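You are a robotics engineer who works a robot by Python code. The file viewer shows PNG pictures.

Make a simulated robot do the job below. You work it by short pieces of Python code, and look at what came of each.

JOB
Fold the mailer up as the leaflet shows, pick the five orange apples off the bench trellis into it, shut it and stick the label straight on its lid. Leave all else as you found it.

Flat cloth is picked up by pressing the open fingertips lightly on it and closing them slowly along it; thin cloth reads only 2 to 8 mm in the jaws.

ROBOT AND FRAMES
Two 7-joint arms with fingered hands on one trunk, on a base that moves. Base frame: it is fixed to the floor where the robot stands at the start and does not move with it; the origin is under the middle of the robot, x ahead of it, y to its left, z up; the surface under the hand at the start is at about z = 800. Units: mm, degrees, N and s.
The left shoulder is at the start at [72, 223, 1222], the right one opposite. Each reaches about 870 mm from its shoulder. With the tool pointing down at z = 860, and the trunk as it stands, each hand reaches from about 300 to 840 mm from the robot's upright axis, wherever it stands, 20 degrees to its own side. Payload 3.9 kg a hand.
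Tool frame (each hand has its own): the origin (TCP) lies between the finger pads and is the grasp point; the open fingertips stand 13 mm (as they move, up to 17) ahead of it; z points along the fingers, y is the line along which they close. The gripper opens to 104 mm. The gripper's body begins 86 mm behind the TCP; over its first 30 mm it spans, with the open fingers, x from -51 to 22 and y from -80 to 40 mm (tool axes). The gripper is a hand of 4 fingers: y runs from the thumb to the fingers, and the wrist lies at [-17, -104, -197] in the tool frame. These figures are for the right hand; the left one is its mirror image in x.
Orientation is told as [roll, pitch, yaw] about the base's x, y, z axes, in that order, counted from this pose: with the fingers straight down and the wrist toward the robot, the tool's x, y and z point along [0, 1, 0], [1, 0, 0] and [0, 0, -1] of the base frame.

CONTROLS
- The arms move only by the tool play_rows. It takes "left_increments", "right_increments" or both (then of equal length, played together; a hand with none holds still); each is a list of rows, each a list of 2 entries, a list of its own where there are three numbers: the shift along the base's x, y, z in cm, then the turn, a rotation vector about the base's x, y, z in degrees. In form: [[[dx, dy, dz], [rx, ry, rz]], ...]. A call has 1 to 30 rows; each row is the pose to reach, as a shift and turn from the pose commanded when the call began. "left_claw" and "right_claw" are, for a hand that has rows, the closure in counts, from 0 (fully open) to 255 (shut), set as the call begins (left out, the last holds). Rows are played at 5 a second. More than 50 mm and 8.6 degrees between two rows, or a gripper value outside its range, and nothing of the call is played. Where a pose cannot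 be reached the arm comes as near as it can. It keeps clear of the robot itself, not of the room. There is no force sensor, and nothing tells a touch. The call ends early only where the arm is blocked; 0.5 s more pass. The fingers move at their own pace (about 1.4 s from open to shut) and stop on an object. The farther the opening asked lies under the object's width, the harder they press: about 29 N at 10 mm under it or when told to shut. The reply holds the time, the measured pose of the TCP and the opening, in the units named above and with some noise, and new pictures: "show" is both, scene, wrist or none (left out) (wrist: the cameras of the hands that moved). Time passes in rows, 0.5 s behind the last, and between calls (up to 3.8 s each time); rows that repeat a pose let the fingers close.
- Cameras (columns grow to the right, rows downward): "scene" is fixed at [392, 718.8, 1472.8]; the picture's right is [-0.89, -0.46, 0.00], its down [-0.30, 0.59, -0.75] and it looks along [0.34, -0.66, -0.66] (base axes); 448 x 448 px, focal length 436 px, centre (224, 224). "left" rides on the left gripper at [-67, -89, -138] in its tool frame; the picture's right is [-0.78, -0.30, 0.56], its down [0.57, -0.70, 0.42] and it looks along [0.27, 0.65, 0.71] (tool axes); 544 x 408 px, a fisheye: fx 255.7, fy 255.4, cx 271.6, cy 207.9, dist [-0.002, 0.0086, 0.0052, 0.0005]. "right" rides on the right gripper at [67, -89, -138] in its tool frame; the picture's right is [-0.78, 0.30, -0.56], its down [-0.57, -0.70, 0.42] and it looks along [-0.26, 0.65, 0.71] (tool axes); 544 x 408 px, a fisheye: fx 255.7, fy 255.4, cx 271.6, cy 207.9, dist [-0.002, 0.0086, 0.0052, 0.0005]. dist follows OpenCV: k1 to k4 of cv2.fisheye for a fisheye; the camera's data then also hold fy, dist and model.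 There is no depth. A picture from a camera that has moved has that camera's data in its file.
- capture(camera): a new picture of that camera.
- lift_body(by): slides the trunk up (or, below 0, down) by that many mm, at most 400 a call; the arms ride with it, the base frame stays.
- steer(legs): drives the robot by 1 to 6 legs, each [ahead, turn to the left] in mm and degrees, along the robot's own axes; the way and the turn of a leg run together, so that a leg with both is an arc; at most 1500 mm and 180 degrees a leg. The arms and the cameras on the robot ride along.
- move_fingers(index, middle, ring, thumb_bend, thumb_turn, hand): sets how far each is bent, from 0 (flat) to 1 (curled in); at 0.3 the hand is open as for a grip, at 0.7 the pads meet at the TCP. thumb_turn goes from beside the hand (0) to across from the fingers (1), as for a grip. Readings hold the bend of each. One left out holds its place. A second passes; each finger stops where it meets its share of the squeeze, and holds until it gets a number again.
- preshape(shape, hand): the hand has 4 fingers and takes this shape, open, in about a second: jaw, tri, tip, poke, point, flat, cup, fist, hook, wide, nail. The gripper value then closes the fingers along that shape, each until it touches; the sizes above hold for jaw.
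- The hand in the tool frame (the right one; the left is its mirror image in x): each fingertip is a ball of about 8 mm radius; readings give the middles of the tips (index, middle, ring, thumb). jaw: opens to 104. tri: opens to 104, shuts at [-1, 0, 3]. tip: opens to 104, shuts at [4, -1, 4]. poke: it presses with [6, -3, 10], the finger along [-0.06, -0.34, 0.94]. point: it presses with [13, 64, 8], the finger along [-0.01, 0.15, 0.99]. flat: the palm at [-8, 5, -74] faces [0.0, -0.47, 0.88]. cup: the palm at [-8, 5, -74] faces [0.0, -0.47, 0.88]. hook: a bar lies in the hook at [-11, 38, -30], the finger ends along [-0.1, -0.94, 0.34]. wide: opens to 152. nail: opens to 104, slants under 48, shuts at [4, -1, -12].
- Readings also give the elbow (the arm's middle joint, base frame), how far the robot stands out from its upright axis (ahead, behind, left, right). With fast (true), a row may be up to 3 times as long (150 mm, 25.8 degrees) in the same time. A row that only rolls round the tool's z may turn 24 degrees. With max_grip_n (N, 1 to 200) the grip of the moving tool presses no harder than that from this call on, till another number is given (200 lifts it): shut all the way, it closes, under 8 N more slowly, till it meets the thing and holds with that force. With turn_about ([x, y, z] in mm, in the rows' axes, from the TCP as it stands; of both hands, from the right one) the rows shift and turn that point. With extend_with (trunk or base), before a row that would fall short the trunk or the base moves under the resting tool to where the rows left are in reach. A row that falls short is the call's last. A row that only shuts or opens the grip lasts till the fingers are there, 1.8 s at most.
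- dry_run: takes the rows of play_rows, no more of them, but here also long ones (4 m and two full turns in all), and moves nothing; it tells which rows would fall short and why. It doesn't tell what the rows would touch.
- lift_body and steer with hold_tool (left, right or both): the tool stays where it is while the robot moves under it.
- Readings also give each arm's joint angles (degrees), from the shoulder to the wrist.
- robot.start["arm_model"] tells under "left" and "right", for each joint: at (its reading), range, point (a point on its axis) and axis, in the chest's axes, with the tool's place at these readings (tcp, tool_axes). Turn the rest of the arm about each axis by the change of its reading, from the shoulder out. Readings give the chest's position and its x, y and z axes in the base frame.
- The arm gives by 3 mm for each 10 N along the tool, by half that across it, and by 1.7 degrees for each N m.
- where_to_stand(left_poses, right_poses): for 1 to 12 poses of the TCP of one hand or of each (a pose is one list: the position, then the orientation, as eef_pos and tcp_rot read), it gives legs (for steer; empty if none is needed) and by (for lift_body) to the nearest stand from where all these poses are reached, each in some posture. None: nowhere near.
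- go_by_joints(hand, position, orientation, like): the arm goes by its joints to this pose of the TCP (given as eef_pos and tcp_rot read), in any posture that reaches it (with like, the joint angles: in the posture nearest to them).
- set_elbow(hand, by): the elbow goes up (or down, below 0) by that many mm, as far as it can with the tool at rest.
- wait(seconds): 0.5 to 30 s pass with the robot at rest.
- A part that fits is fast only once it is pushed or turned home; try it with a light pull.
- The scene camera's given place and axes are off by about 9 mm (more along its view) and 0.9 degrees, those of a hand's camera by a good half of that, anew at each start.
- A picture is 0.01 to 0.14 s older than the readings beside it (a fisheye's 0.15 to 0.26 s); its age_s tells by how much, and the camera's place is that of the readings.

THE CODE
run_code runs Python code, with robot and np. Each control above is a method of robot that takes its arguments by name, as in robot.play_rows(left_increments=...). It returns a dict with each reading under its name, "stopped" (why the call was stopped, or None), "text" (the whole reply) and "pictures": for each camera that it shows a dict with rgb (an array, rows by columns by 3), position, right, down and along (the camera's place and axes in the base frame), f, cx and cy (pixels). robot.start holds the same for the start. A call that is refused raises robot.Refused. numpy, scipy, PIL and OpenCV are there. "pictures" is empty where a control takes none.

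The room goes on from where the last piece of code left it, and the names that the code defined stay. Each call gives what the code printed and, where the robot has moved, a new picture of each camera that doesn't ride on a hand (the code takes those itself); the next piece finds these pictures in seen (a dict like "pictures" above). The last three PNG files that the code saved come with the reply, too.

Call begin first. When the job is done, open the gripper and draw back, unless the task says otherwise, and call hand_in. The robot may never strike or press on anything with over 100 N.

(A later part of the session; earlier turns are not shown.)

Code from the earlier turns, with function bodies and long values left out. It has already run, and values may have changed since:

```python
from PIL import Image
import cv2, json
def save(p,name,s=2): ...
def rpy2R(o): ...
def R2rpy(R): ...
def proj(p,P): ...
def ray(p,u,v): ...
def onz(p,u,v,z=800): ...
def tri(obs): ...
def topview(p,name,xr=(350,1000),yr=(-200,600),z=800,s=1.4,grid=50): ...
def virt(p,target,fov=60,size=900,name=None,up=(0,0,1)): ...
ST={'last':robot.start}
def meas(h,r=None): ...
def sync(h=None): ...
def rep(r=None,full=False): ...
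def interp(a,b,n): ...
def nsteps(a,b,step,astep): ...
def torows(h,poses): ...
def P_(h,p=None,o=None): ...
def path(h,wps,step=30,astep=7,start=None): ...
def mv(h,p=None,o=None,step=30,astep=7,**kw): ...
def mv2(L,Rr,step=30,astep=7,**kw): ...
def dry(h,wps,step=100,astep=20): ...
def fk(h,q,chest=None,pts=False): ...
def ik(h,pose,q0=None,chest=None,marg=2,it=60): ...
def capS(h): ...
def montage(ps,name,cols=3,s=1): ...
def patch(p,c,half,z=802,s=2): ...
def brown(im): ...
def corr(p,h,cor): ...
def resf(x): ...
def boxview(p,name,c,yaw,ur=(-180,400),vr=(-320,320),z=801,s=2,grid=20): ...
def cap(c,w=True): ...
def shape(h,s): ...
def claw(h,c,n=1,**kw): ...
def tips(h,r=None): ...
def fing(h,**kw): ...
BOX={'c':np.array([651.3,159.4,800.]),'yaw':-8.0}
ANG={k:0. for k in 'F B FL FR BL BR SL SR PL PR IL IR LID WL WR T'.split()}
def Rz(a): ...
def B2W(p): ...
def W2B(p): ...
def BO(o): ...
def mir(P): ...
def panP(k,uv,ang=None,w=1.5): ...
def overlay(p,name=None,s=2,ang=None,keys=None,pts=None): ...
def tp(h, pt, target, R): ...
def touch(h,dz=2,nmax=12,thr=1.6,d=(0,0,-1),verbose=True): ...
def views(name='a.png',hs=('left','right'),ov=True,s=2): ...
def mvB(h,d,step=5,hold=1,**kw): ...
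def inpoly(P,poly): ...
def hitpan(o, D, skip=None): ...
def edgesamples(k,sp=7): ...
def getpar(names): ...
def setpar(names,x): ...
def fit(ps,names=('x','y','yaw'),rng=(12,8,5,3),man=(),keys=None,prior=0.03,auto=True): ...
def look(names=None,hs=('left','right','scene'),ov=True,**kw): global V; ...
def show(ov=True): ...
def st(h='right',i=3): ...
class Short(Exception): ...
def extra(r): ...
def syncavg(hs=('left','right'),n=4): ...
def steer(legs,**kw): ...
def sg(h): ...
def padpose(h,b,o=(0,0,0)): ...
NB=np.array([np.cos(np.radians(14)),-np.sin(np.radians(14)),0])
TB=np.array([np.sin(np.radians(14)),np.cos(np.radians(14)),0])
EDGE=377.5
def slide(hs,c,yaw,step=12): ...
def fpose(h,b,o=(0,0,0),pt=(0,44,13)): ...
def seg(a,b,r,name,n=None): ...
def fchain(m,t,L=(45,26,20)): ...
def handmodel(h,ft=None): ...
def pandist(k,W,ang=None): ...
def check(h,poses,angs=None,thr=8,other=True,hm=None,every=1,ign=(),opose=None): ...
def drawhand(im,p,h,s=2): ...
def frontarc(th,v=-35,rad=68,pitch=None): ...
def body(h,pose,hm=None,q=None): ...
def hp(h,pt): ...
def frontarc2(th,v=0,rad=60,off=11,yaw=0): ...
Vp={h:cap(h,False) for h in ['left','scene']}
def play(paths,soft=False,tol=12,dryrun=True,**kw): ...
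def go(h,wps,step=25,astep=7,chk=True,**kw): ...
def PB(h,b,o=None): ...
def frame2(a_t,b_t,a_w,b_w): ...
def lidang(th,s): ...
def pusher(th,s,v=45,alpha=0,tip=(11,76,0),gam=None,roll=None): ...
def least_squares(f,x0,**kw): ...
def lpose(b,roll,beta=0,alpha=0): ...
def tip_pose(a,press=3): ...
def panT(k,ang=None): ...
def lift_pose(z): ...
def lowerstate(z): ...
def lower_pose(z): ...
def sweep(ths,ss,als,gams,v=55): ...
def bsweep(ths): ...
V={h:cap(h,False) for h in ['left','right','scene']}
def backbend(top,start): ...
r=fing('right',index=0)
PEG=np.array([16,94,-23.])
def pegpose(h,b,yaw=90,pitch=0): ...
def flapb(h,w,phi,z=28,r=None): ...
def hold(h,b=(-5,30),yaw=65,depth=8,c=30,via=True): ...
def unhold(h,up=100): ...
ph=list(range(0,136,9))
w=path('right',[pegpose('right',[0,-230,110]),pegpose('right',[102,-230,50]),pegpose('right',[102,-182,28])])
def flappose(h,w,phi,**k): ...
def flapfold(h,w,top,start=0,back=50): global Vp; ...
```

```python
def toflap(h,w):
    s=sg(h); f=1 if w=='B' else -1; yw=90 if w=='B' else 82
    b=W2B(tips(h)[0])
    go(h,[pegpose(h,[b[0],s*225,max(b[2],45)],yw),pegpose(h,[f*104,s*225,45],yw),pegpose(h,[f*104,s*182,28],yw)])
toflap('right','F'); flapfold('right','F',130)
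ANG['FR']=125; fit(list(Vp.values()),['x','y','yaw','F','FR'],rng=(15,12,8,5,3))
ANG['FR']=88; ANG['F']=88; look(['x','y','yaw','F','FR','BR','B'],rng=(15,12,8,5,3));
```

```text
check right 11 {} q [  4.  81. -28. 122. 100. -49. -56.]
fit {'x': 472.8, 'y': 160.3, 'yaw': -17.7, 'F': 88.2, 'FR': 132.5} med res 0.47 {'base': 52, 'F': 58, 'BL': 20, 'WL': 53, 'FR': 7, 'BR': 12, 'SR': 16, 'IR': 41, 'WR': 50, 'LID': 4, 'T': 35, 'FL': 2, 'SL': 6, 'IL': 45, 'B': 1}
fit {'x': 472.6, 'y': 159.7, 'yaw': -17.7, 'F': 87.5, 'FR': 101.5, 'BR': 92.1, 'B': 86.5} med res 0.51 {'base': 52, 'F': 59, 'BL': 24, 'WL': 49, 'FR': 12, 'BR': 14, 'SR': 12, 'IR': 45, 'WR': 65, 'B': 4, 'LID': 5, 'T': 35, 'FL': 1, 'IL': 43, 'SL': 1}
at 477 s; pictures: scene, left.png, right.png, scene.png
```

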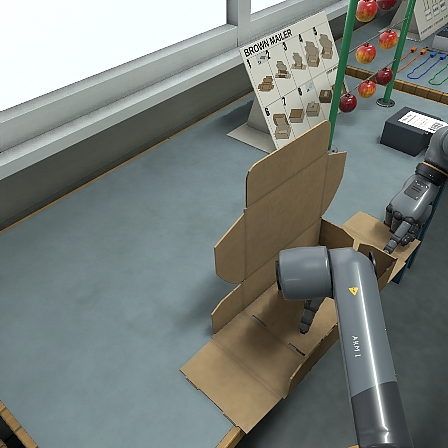

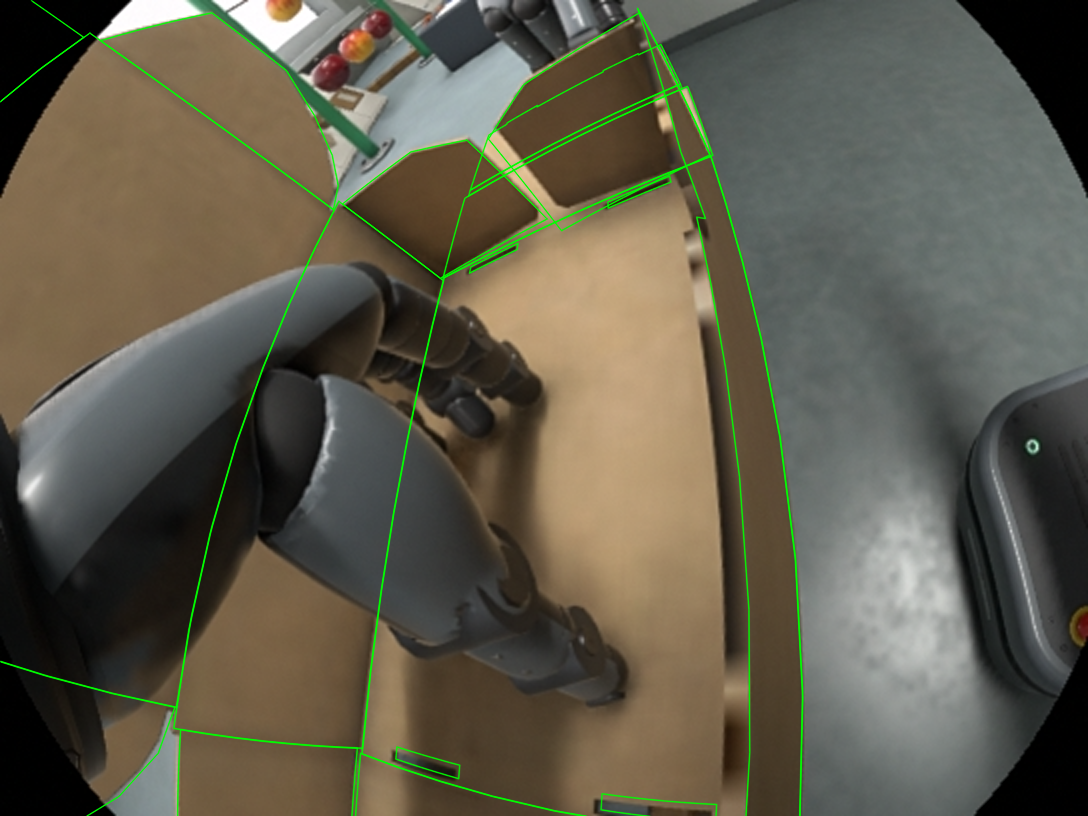

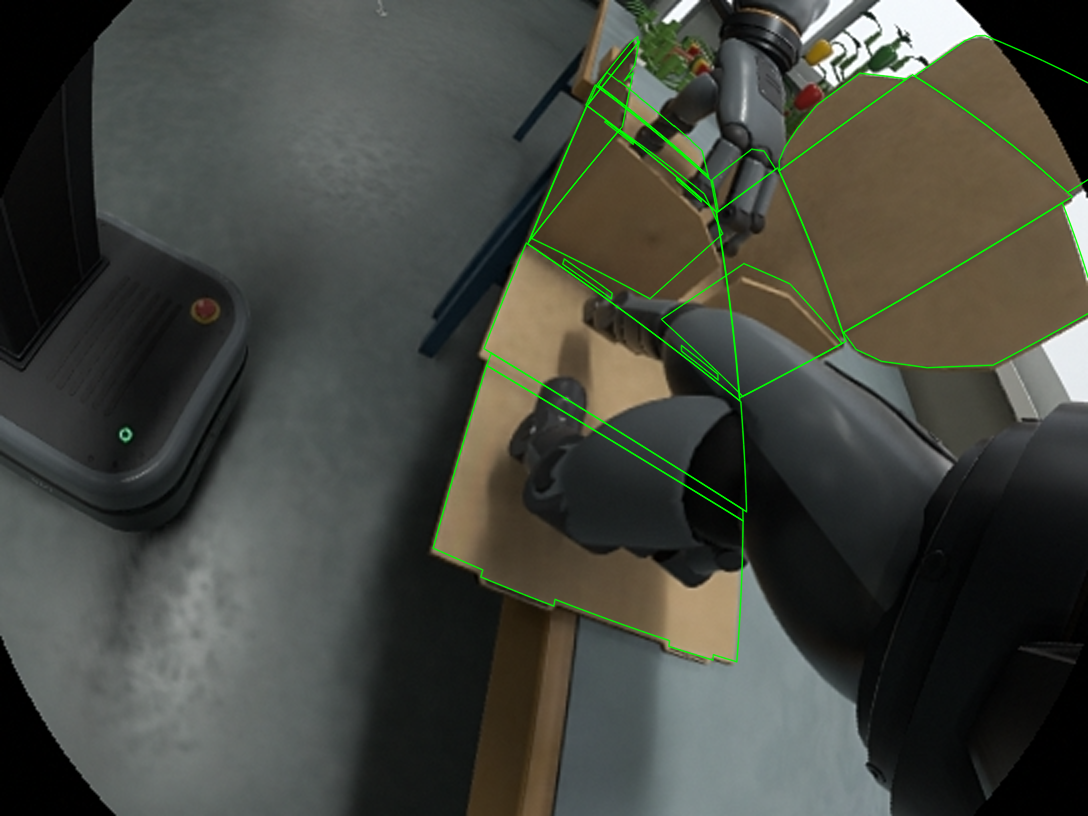

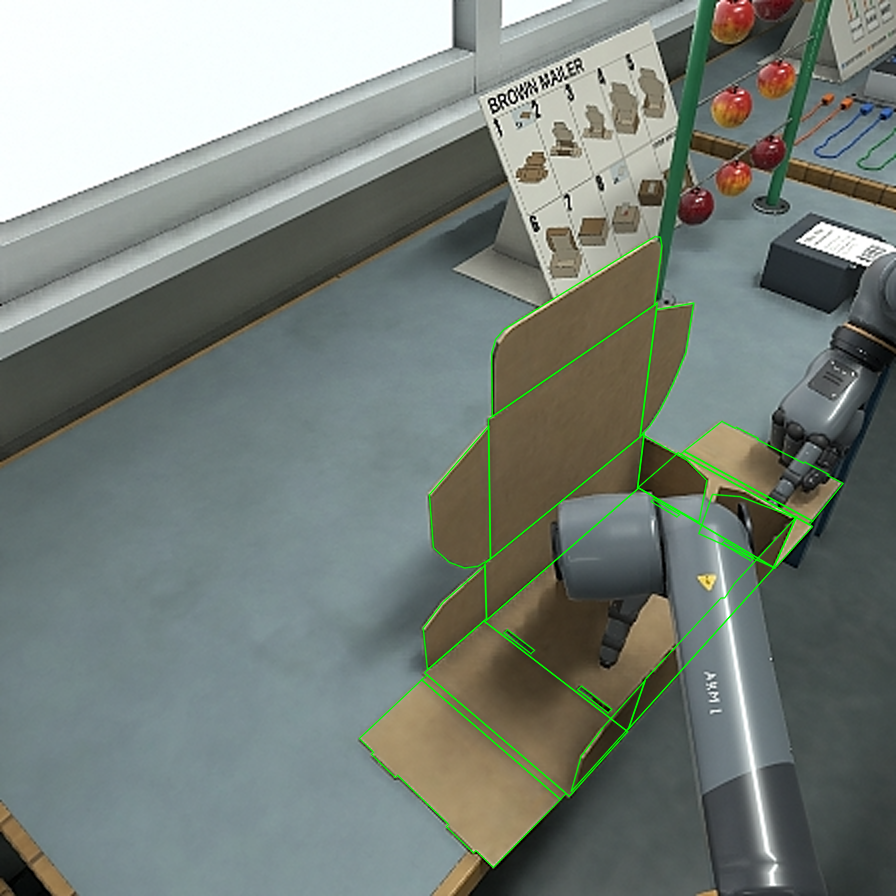

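```python
ANG['FR']=91;ANG['F']=89
def swap_hold(newh,b=None):
    o='left' if newh=='right' else 'right'; s=sg(newh)
    unhold(o,110); go(o,[PB(o,[-20,-s*250,140],[0,0,s*65])])
    go(newh,[PB(newh,[-30,s*260,150],[0,0,-s*65])]); shape(newh,'jaw')
    go(newh,[PB(newh,[-10,s*80,140],[0,0,-s*65])]); hold(newh,b or (-5,s*25))
go('right',[pegpose('right',[-70,-200,110],75)])
swap_hold('right')
shape('left','point'); fing('left',index=0); r=fing('left',index=0); print(r['left_fingertips'])
look(['x','y','yaw','F','B'])
check('left',[flappose('left','B',p) for p in ph],[{**ANG,'BL':p} for p in ph],thr=12); rep()
```

```text
check right 4 {} q [  1.  94. -17. 125. 112. -48. -50.]
check left 9 {} q [ 17.  53.  -7. 113.  84. -84. -35.]
check right 4 {} q [ 16.  90. -21. 126. 104. -51. -27.]
check right 8 {} q [ 40.  60. -45. 124.  70. -61.   3.]
check right 7 {'base/indextip': (6.7, 6), 'base/middletip': (6.2, 6)} q [ 38.  46. -58. 111.  54. -52.   4.]
[[-15.4, 95.1, -23.1], [10.4, -6.8, -56.1], [30.7, -11.1, -60.5], [-17.9, 29.4, -26.0]]
fit {'x': 472.6, 'y': 160.2, 'yaw': -17.7, 'F': 91.5, 'B': 86.4} med res 0.46 {'base': 67, 'F': 69, 'B': 3, 'T': 59, 'BL': 22, 'SL': 12, 'IL': 89, 'WL': 45, 'FR': 1, 'SR': 5, 'WR': 49, 'LID': 3, 'FL': 10, 'BR': 1, 'IR': 2}
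check left 16 {'BL/index1': (0.5, 0), 'BL/index2': (-2.9, 0), 'BL/index3': (-2.2, 0), 'BL/indextip': (-3.4, 4)} q [ 23.  41. -24.  95.  73. -73. -47.]
left [526.7 406.2 942.5] [ -0.1   0.  -82.6] gap 51.1 err [-2.8  2.2  2.5] [-0.   0.1  0.1]
right [459.3 137.1 814.9] [-0.5 -0.9 47.4] gap 89.5 err [-1.  -0.3  7.9] [ 0.3 -1.   0.1]
t 496.0 base [-34.3, 287.6, -13.8] chest [-39.4, 286.4, 1188.4] stopped None
at 496 s; pictures: scene, left.png, right.png, scene.png
```

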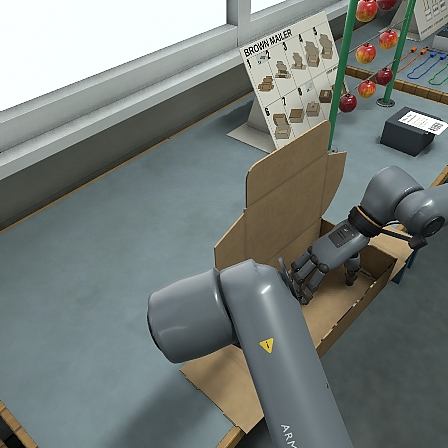

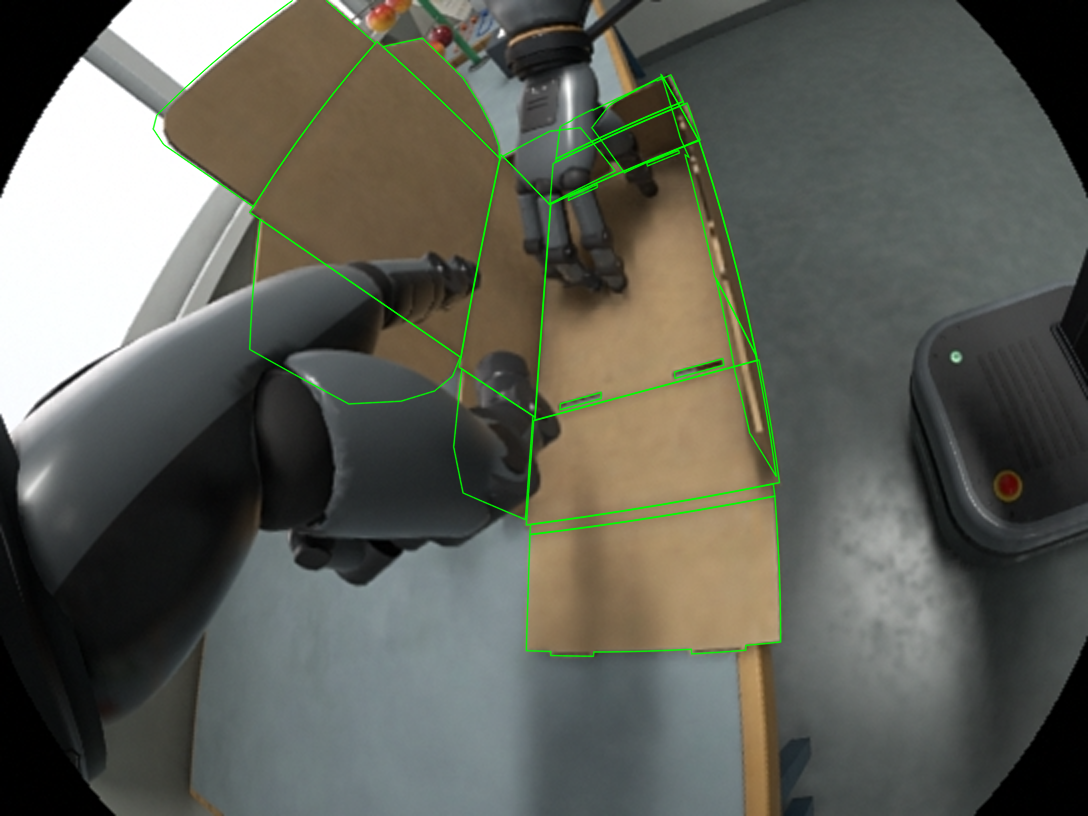

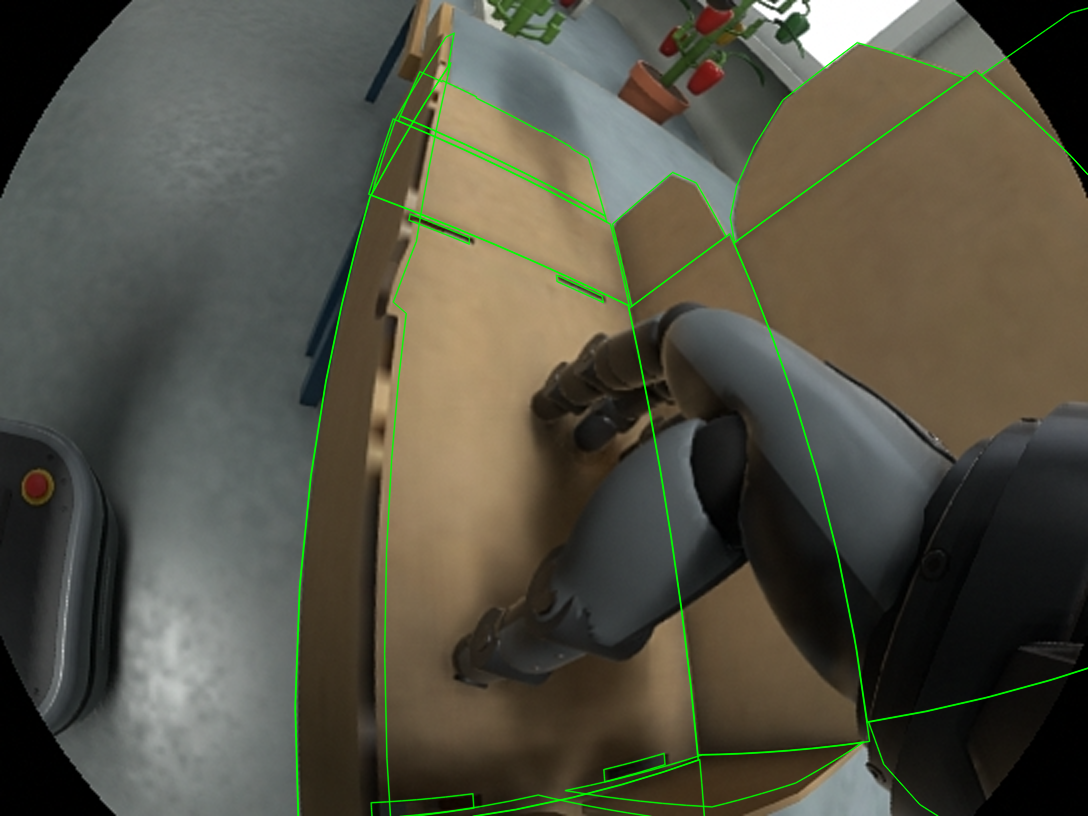

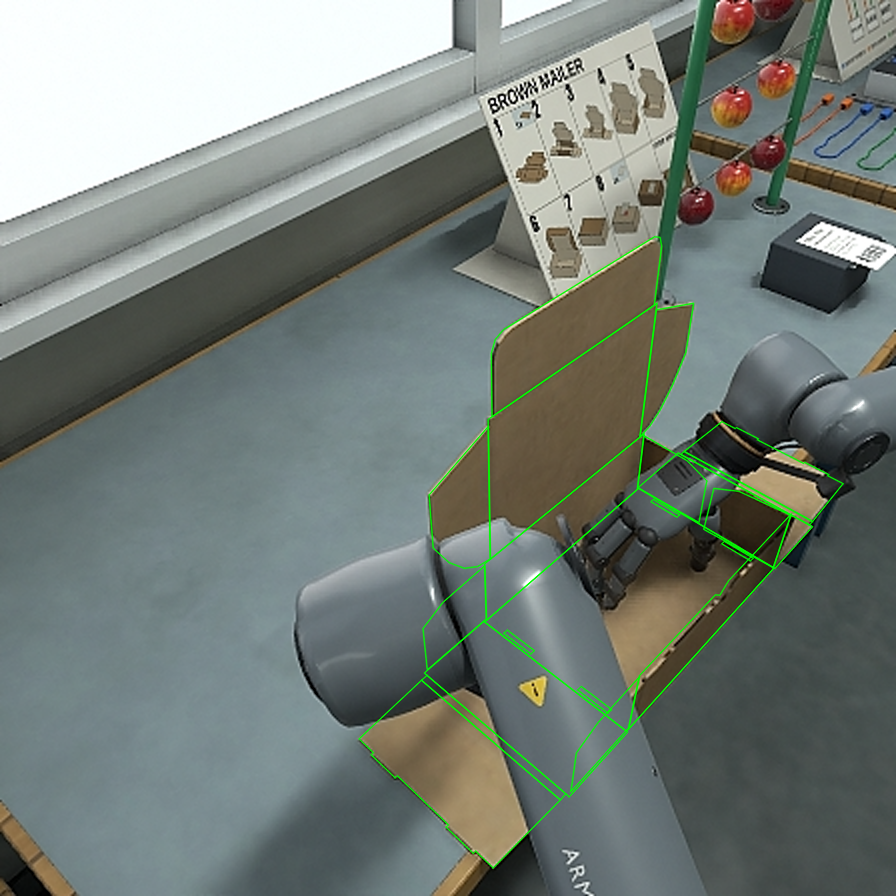

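```python
syncavg(['left'],n=3)
go('left',[pegpose('left',[30,235,90],80)])
toflap('left','B'); flapfold('left','B',129)
ANG['BL']=125; fit(list(Vp.values()),['x','y','yaw','B','BL'],rng=(15,12,8,5,3)); ANG['BL']=90
toflap('left','F'); flapfold('left','F',129)
ANG['FL']=125; fit(list(Vp.values()),['x','y','yaw','FL'],rng=(15,12,8,5,3))
ANG['FL']=90; ANG['F']=88; ANG['B']=87
go('left',[pegpose('left',[-60,215,110],75)])
look(['x','y','yaw','FL','BL','B'],rng=(12,8,5,3));
```

```text
check left 5 {} q [ 30.  49. -13.  80.  88. -90. -70.]
check left 8 {'IK': (-13.0, 5)} q [ 62.  30. -36.  26.  91. -85. -98.]
DRY 0 left hand would fall short: row 6, 7, 8 (row 6: the arm is stretched; short by 18.0 mm and 0.0 degrees; the last pose is in reach with the trunk moved by -50.0 mm; with extend_with the robot looks for a place from which the rows are in reach)
left fingertips at the last pose, as now bent (base frame): [[626.0, 299.0, 830.0], [684.0, 389.0, 860.0], [703.0, 387.0, 864.0], [645.0, 363.0, 831.0]]
Traceback (most recent call last):
  File "code75", line 4, in <module>
    toflap('left','B'); flapfold('left','B',129)
    ~~~~~~^^^^^^^^^^^^
  File "code73", line 5, in toflap
    go(h,[pegpose(h,[b[0],s*225,max(b[2],45)],yw),pegpose(h,[f*104,s*225,45],yw),pegpose(h,[f*104,s*182,28],yw)])
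    ~~^^^^^^^^^^^^^^^^^^^^^^^^^^^^^^^^^^^^^^^^^^^^^^^^^^^^^^^^^^^^^^^^^^^^^^^^^^^^^^^^^^^^^^^^^^^^^^^^^^^^^^^^^^^
  File "code44", line 29, in go
    return play({h:w},**kw)
  File "code44", line 12, in play
    raise Short()
Short
at 499 s; pictures: scene
```

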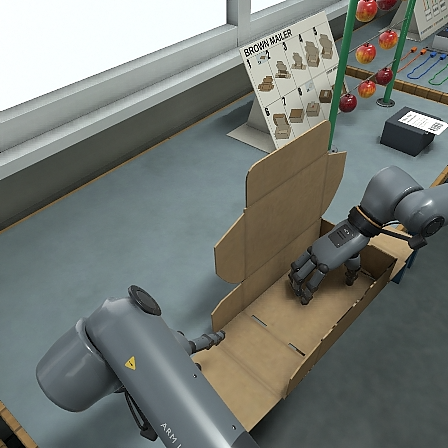

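```python
mvB('right',[0,0,20],step=7)
def shift(d):
    r=robot.steer(legs=[[d,0]],hold_tool='both'); ST['last']=r; print(extra(r),r['stopped'],r['robot x, y, heading']); syncavg(n=3)
shift(50)
play({'right':path('right',[PB('right',[-5,-25,7],[0,0,65])],step=4)})
toflap('left','B'); flapfold('left','B',129)
ANG['BL']=125; fit(list(Vp.values()),['x','y','yaw','B','BL'],rng=(15,12,8,5,3)); ANG['BL']=90
toflap('left','F'); flapfold('left','F',129)
ANG['FL']=125; fit(list(Vp.values()),['x','y','yaw','FL'],rng=(15,12,8,5,3))
ANG['FL']=90; ANG['F']=88; ANG['B']=87
go('left',[pegpose('left',[-60,215,110],75)])
look(['x','y','yaw','FL','BL','B'],rng=(12,8,5,3));
```

```text
[] None [11.5, 270.4, -14.0]
check left 8 {} q [ 42.  37. -23.  60.  84. -89. -83.]
fit {'x': 473.3, 'y': 160.9, 'yaw': -17.6, 'B': 78.9, 'BL': 131.2} med res 0.5 {'FL': 13, 'SL': 18, 'IL': 53, 'WL': 59, 'BR': 3, 'IR': 6, 'WR': 30, 'base': 38, 'F': 39, 'B': 7, 'LID': 3, 'T': 28, 'BL': 15}
check left 11 {} q [-10.  55.  -4. 120.  86. -78. -64.]
fit {'x': 472.7, 'y': 161.4, 'yaw': -17.6, 'FL': 127.2} med res 0.51 {'base': 37, 'F': 40, 'LID': 4, 'T': 33, 'SL': 17, 'IL': 43, 'FR': 8, 'BR': 5, 'SR': 1, 'IR': 14, 'WR': 44, 'FL': 5, 'BL': 20, 'WL': 56, 'B': 11}
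check left 5 {} q [ -6.  58.   6. 120.  93. -84. -55.]
fit {'x': 472.2, 'y': 160.6, 'yaw': -17.7, 'FL': 85.5, 'BL': 91.9, 'B': 78.4} med res 0.55 {'B': 17, 'LID': 6, 'T': 71, 'BL': 25, 'SL': 19, 'IL': 30, 'WL': 68, 'WR': 49, 'base': 22, 'F': 22, 'FL': 13, 'IR': 5}
at 524 s; pictures: scene, left.png, right.png, scene.png
```

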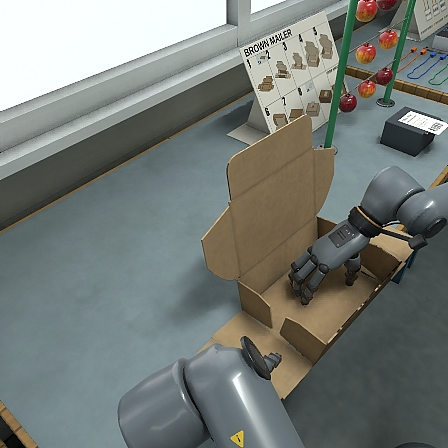

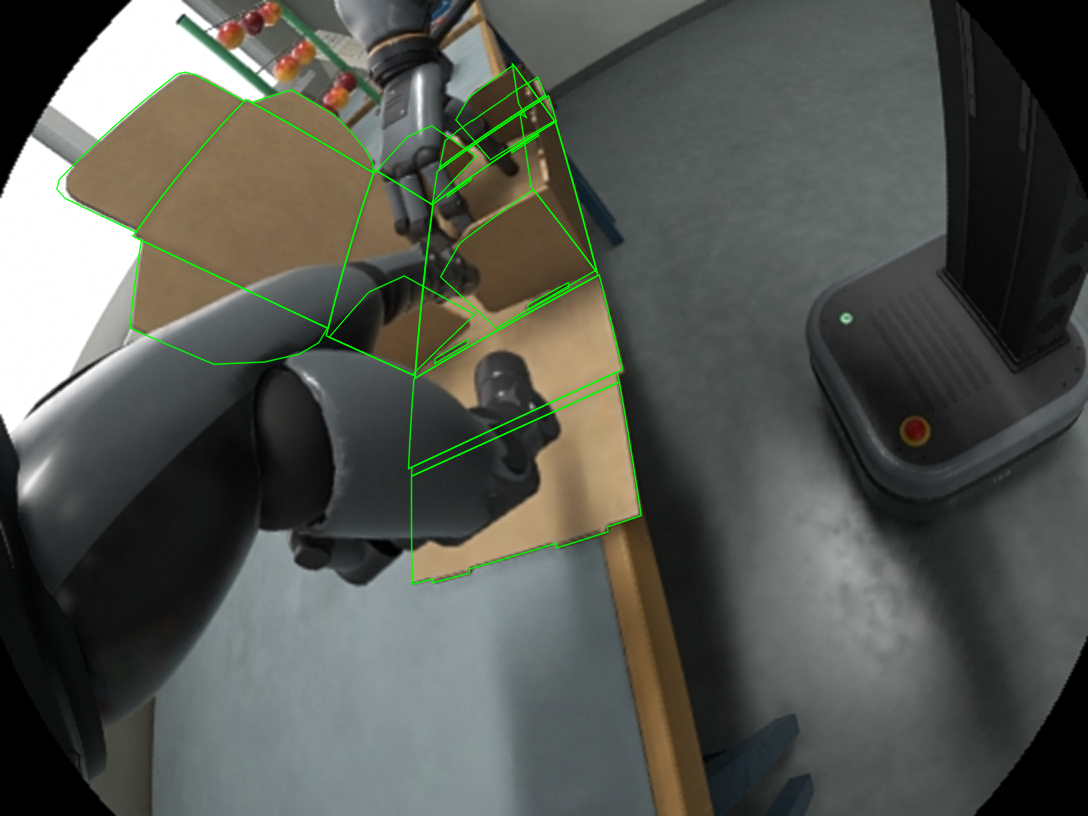

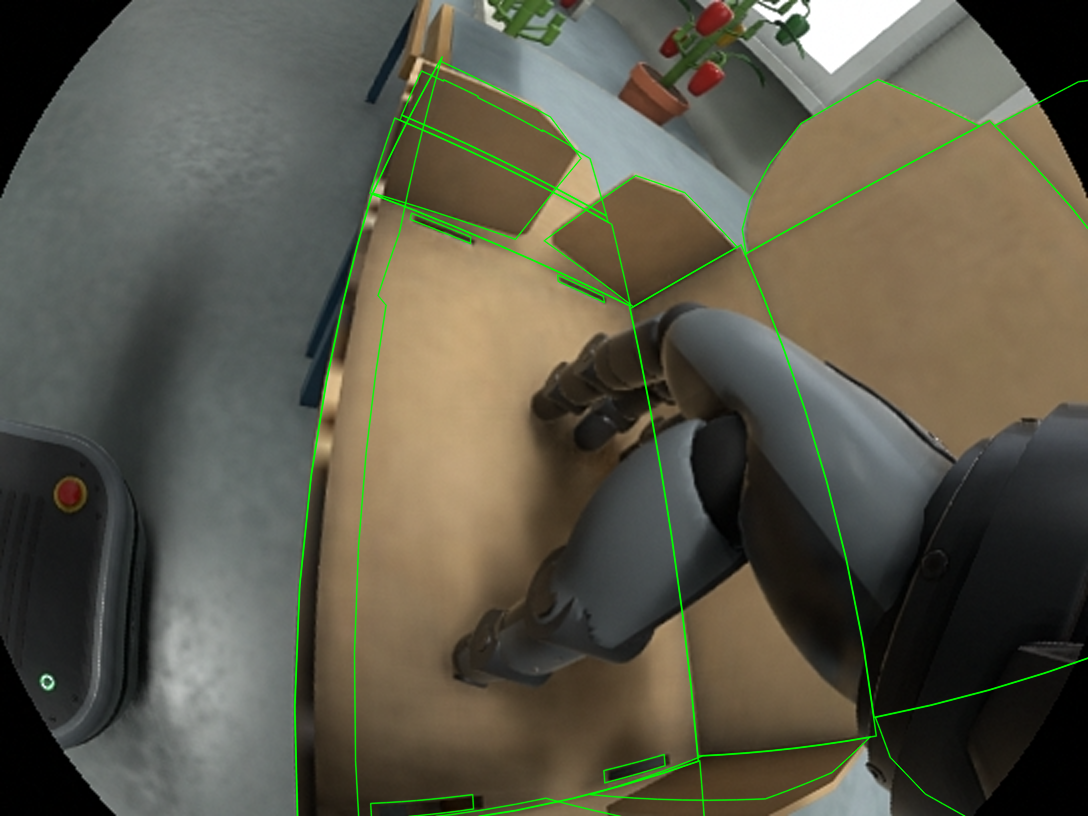

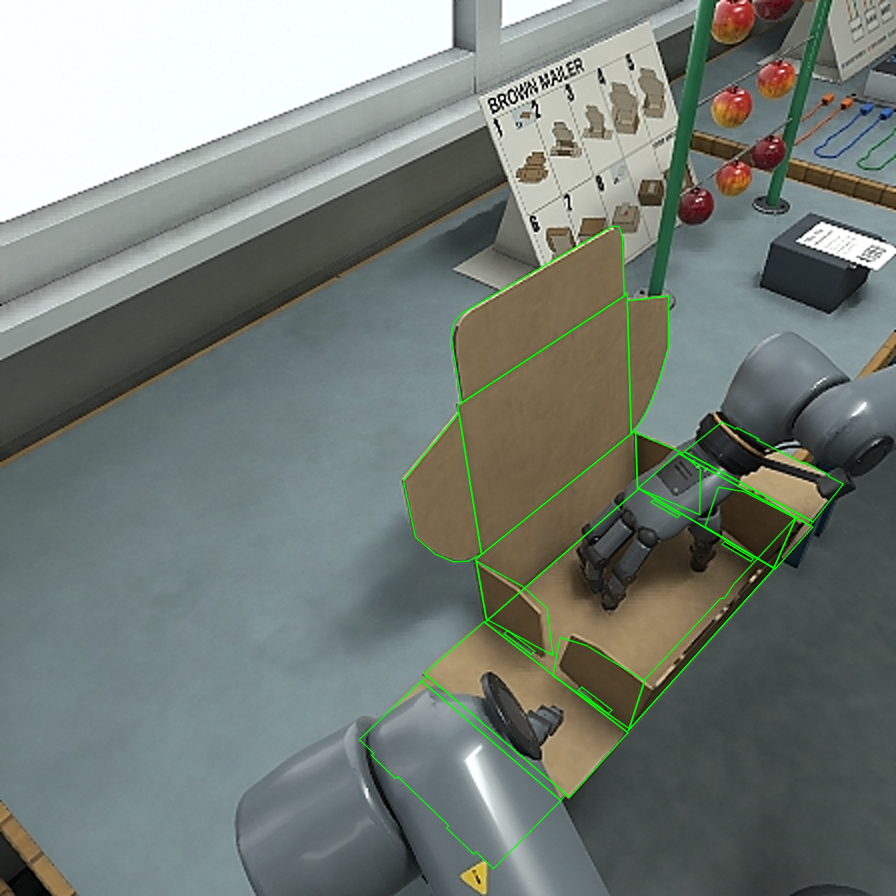

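```python
ANG['F']=82; ANG['FL']=88; fit(list(V.values()),['x','y','yaw','F','FL','BL','B'],rng=(5,3))
def sideb(h,S,r,u,off=9.5):
    t=np.radians(S); return np.array([u,sg(h)*(125+r*np.cos(t)+off*np.sin(t)),1.5+r*np.sin(t)-off*np.cos(t)])
def edge_u(v): 
    a=B2W([0,v,0])@NB-EDGE; return -a/((Rz(BOX['yaw'])@[1,0,0])@NB)
def sidepeg(h,S,u0):
    return pegpose(h,sideb(h,S,np.interp(S,[0,15,45],[58,60,100]),np.interp(S,[0,18,40],[u0,u0,-58])),np.interp(S,[0,50],[25,35]),np.interp(S,[0,20,60],[-35,-32,-15]))
print(edge_u(185),edge_u(-185))
u0=edge_u(185)-13
w=path('left',[pegpose('left',[-120,190,90],45,-15),pegpose('left',[-115,185,10],28,-33),pegpose('left',[-110,183,-14],25,-35),pegpose('left',[u0,183,-14],25,-35)],step=20); check('left',w,thr=12)
print(robot.dry_run(left_increments=torows('left',w))['text'])
Ss=list(range(0,86,5)); check('left',[sidepeg('left',S,u0) for S in Ss],[{**ANG,'SL':S} for S in Ss],thr=10)
```

```text
fit {'x': 472.7, 'y': 160.3, 'yaw': -17.6, 'F': 80.7, 'FL': 99.7, 'BL': 91.5, 'B': 78.5} med res 0.56 {'B': 17, 'LID': 5, 'T': 71, 'BL': 25, 'IL': 30, 'WL': 68, 'WR': 49, 'base': 20, 'F': 17, 'FL': 14, 'BR': 1, 'SL': 16, 'IR': 5}
-54.2957055363711 -30.702601328158483
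check left 17 {'SL/index3': (-5.9, 16), 'SL/indextip': (4.0, 15), 'SL/index2': (-6.9, 16), 'PL/index2': (2.2, 16), 'PL/index3': (3.5, 16), 'SL/index1': (10.4, 16), 'IL/index2': (7.8, 16), 'IL/index3': (10.2, 16), 'table/index3': (9.6, 16), 'table/indextip': (4.7, 16)} q [-39.  33.  -5. 118. 108. -20. -87.]
every row is in reach
left fingertips at the last pose, as now bent (base frame): [[463.0, 355.0, 789.0], [406.0, 444.0, 756.0], [415.0, 462.0, 757.0], [421.0, 390.0, 753.0]]
check left 18 {'SL/index2': (-10.4, 3), 'SL/index3': (-9.4, 3), 'SL/indextip': (-2.0, 0), 'PL/index2': (-9.1, 4), 'PL/index3': (-8.1, 4), 'IL/index2': (-9.0, 5), 'IL/index3': (-8.0, 5), 'table/index3': (9.6, 1), 'table/indextip': (4.6, 1), 'PL/indextip': (-1.6, 6), 'IL/index1': (0.4, 8), 'IL/indextip': (-1.5, 7)} q [-39.  80. -13. 142.  20. -16.  30.]
at 524 s; pictures: scene
```

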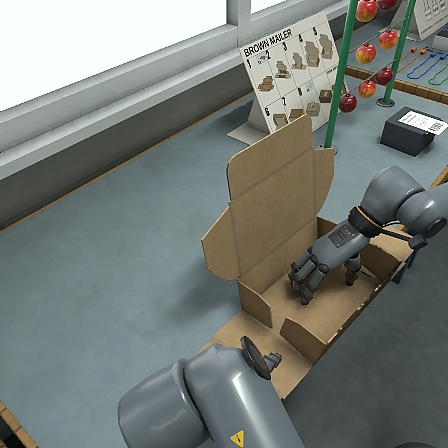

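```python
def crop(p,c,half,name,s=6,ov=False):
    im=overlay(p,s=s) if ov else cv2.resize(p['rgb'],None,fx=s,fy=s,interpolation=cv2.INTER_CUBIC)
    x0=max(0,int((c[0]-half)*s));y0=max(0,int((c[1]-half)*s)); im=im[y0:y0+2*half*s,x0:x0+2*half*s]
    if name: Image.fromarray(im).save(name)
    return im
ANG['FL']=90
fit([V['right']],['FL','BL'],man=[(V['right'],'FL',(-84,201),(517,236)),(V['right'],'FL',(-143,201),(578,156)),(V['right'],'BL',(84,201),(549,240)),(V['right'],'BL',(142,201),(634,176))],auto=False)
montage([crop(V['scene'],(280,320),55,None,ov=True),crop(V['left'],(240,140),55,None,ov=True)],'a.png',2)
def sidepeg(h,S,u0):
    return pegpose(h,sideb(h,S,np.interp(S,[0,15,45],[58,60,100]),np.interp(S,[0,18,40],[u0,u0,-58])),np.interp(S,[0,50],[25,35]),np.interp(S,[0,20,60],[-40,-35,-15]))
w=path('left',[pegpose('left',[-120,190,90],45,-15),pegpose('left',[-115,185,10],28,-36),pegpose('left',[-110,183,-16],25,-40),pegpose('left',[u0-1,183,-16],25,-40)],step=15)
play({'left':w}); rep(full=True); print(W2B(tips('left')[0]))
save(cap('left'),'b.png')
```

```text
fit {'FL': 94.5, 'BL': 91.7} med res 3.85 {}
left [430.5 407.5 708.7] [  0.1 -40.3 -42.5] gap 50.2 err [-1.4  1.5  2.7] [-0.1 -0.3  0.2]
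   j [-39.1, 12.6, 4.6, 113.4, 103.2, -38.1, -95.5] elb [-21.5, 567.6, 954.8] bend [0.0, 1.0, 0.99, 1.0, 0.88] tips [[-15.5, 95.3, -24.5], [10.4, -6.8, -56.1], [30.7, -11.1, -60.5], [-17.9, 29.4, -26.0]]
right [459.5 138.6 815.2] [-0.6 -0.8 47.5] gap 87.8 err [-0.7  0.7  8.2] [ 0.2 -1.   0.2]
   j [31.6, 49.0, -59.1, 119.7, 45.3, -51.5, 9.0] elb [133.1, -179.9, 1027.0] bend [0.35, 0.35, 0.35, 0.38, 0.98] tips [[12.4, 54.5, 4.3], [-11.4, 53.2, 4.3], [-34.4, 53.0, -0.1], [-0.4, -50.8, 3.0]]
t 529.9 base [11.2, 270.5, -14.0] chest [9.8, 273.9, 1189.6] stopped None
[-70.1 184.7 -11. ]
at 530 s; pictures: scene, a.png, b.png
```

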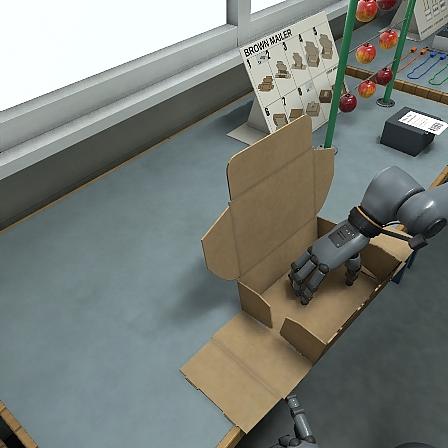

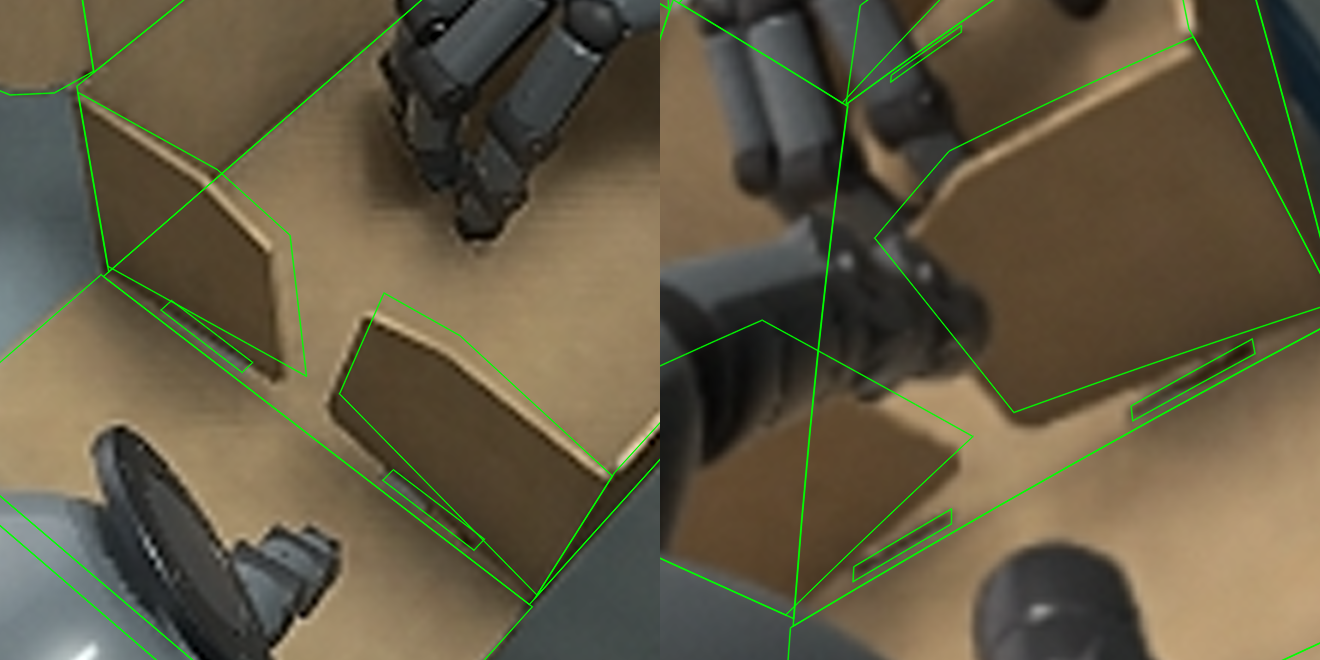

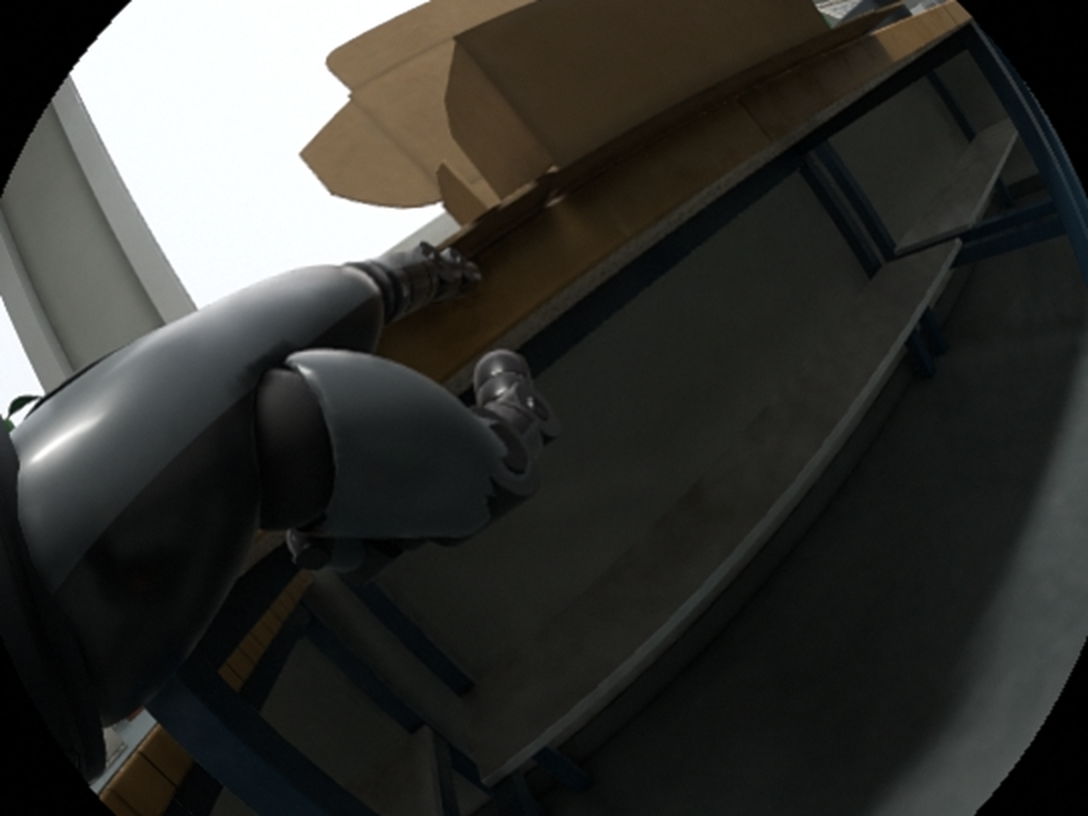

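```python
ANG.update(FL=89,BL=87)
P=[sidepeg('left',S,u0-1) for S in range(0,51,5)]
play({'left':path('left',P,step=10,astep=4)}); rep()
ANG['SL']=48
look(['x','y','yaw','SL','IL'],rng=(15,12,8,5,3)); print(W2B(tips('left')[0]))
```

```text
left [440.3 440.8 818.9] [  0.  -20.1 -52.1] gap 48.7 err [-0.7  1.9  0.7] [-0.1 -0.1  0.5]
right [459.7 138.7 815.2] [-0.4 -0.8 47.5] gap 88.7 err [-0.5  0.8  8.2] [ 0.3 -0.8  0.2]
t 534.7 base [11.2, 270.5, -14.0] chest [10.5, 275.8, 1189.9] stopped None
fit {'x': 472.9, 'y': 160.0, 'yaw': -17.6, 'SL': 53.1, 'IL': 0.4} med res 0.49 {'T': 42, 'IL': 40, 'WL': 73, 'IR': 6, 'base': 22, 'F': 18, 'FL': 2, 'BL': 8, 'BR': 8, 'B': 3, 'LID': 2, 'SL': 10, 'WR': 25}
[-57.7 196.8  77.7]
at 535 s; pictures: scene, left.png, right.png, scene.png
```

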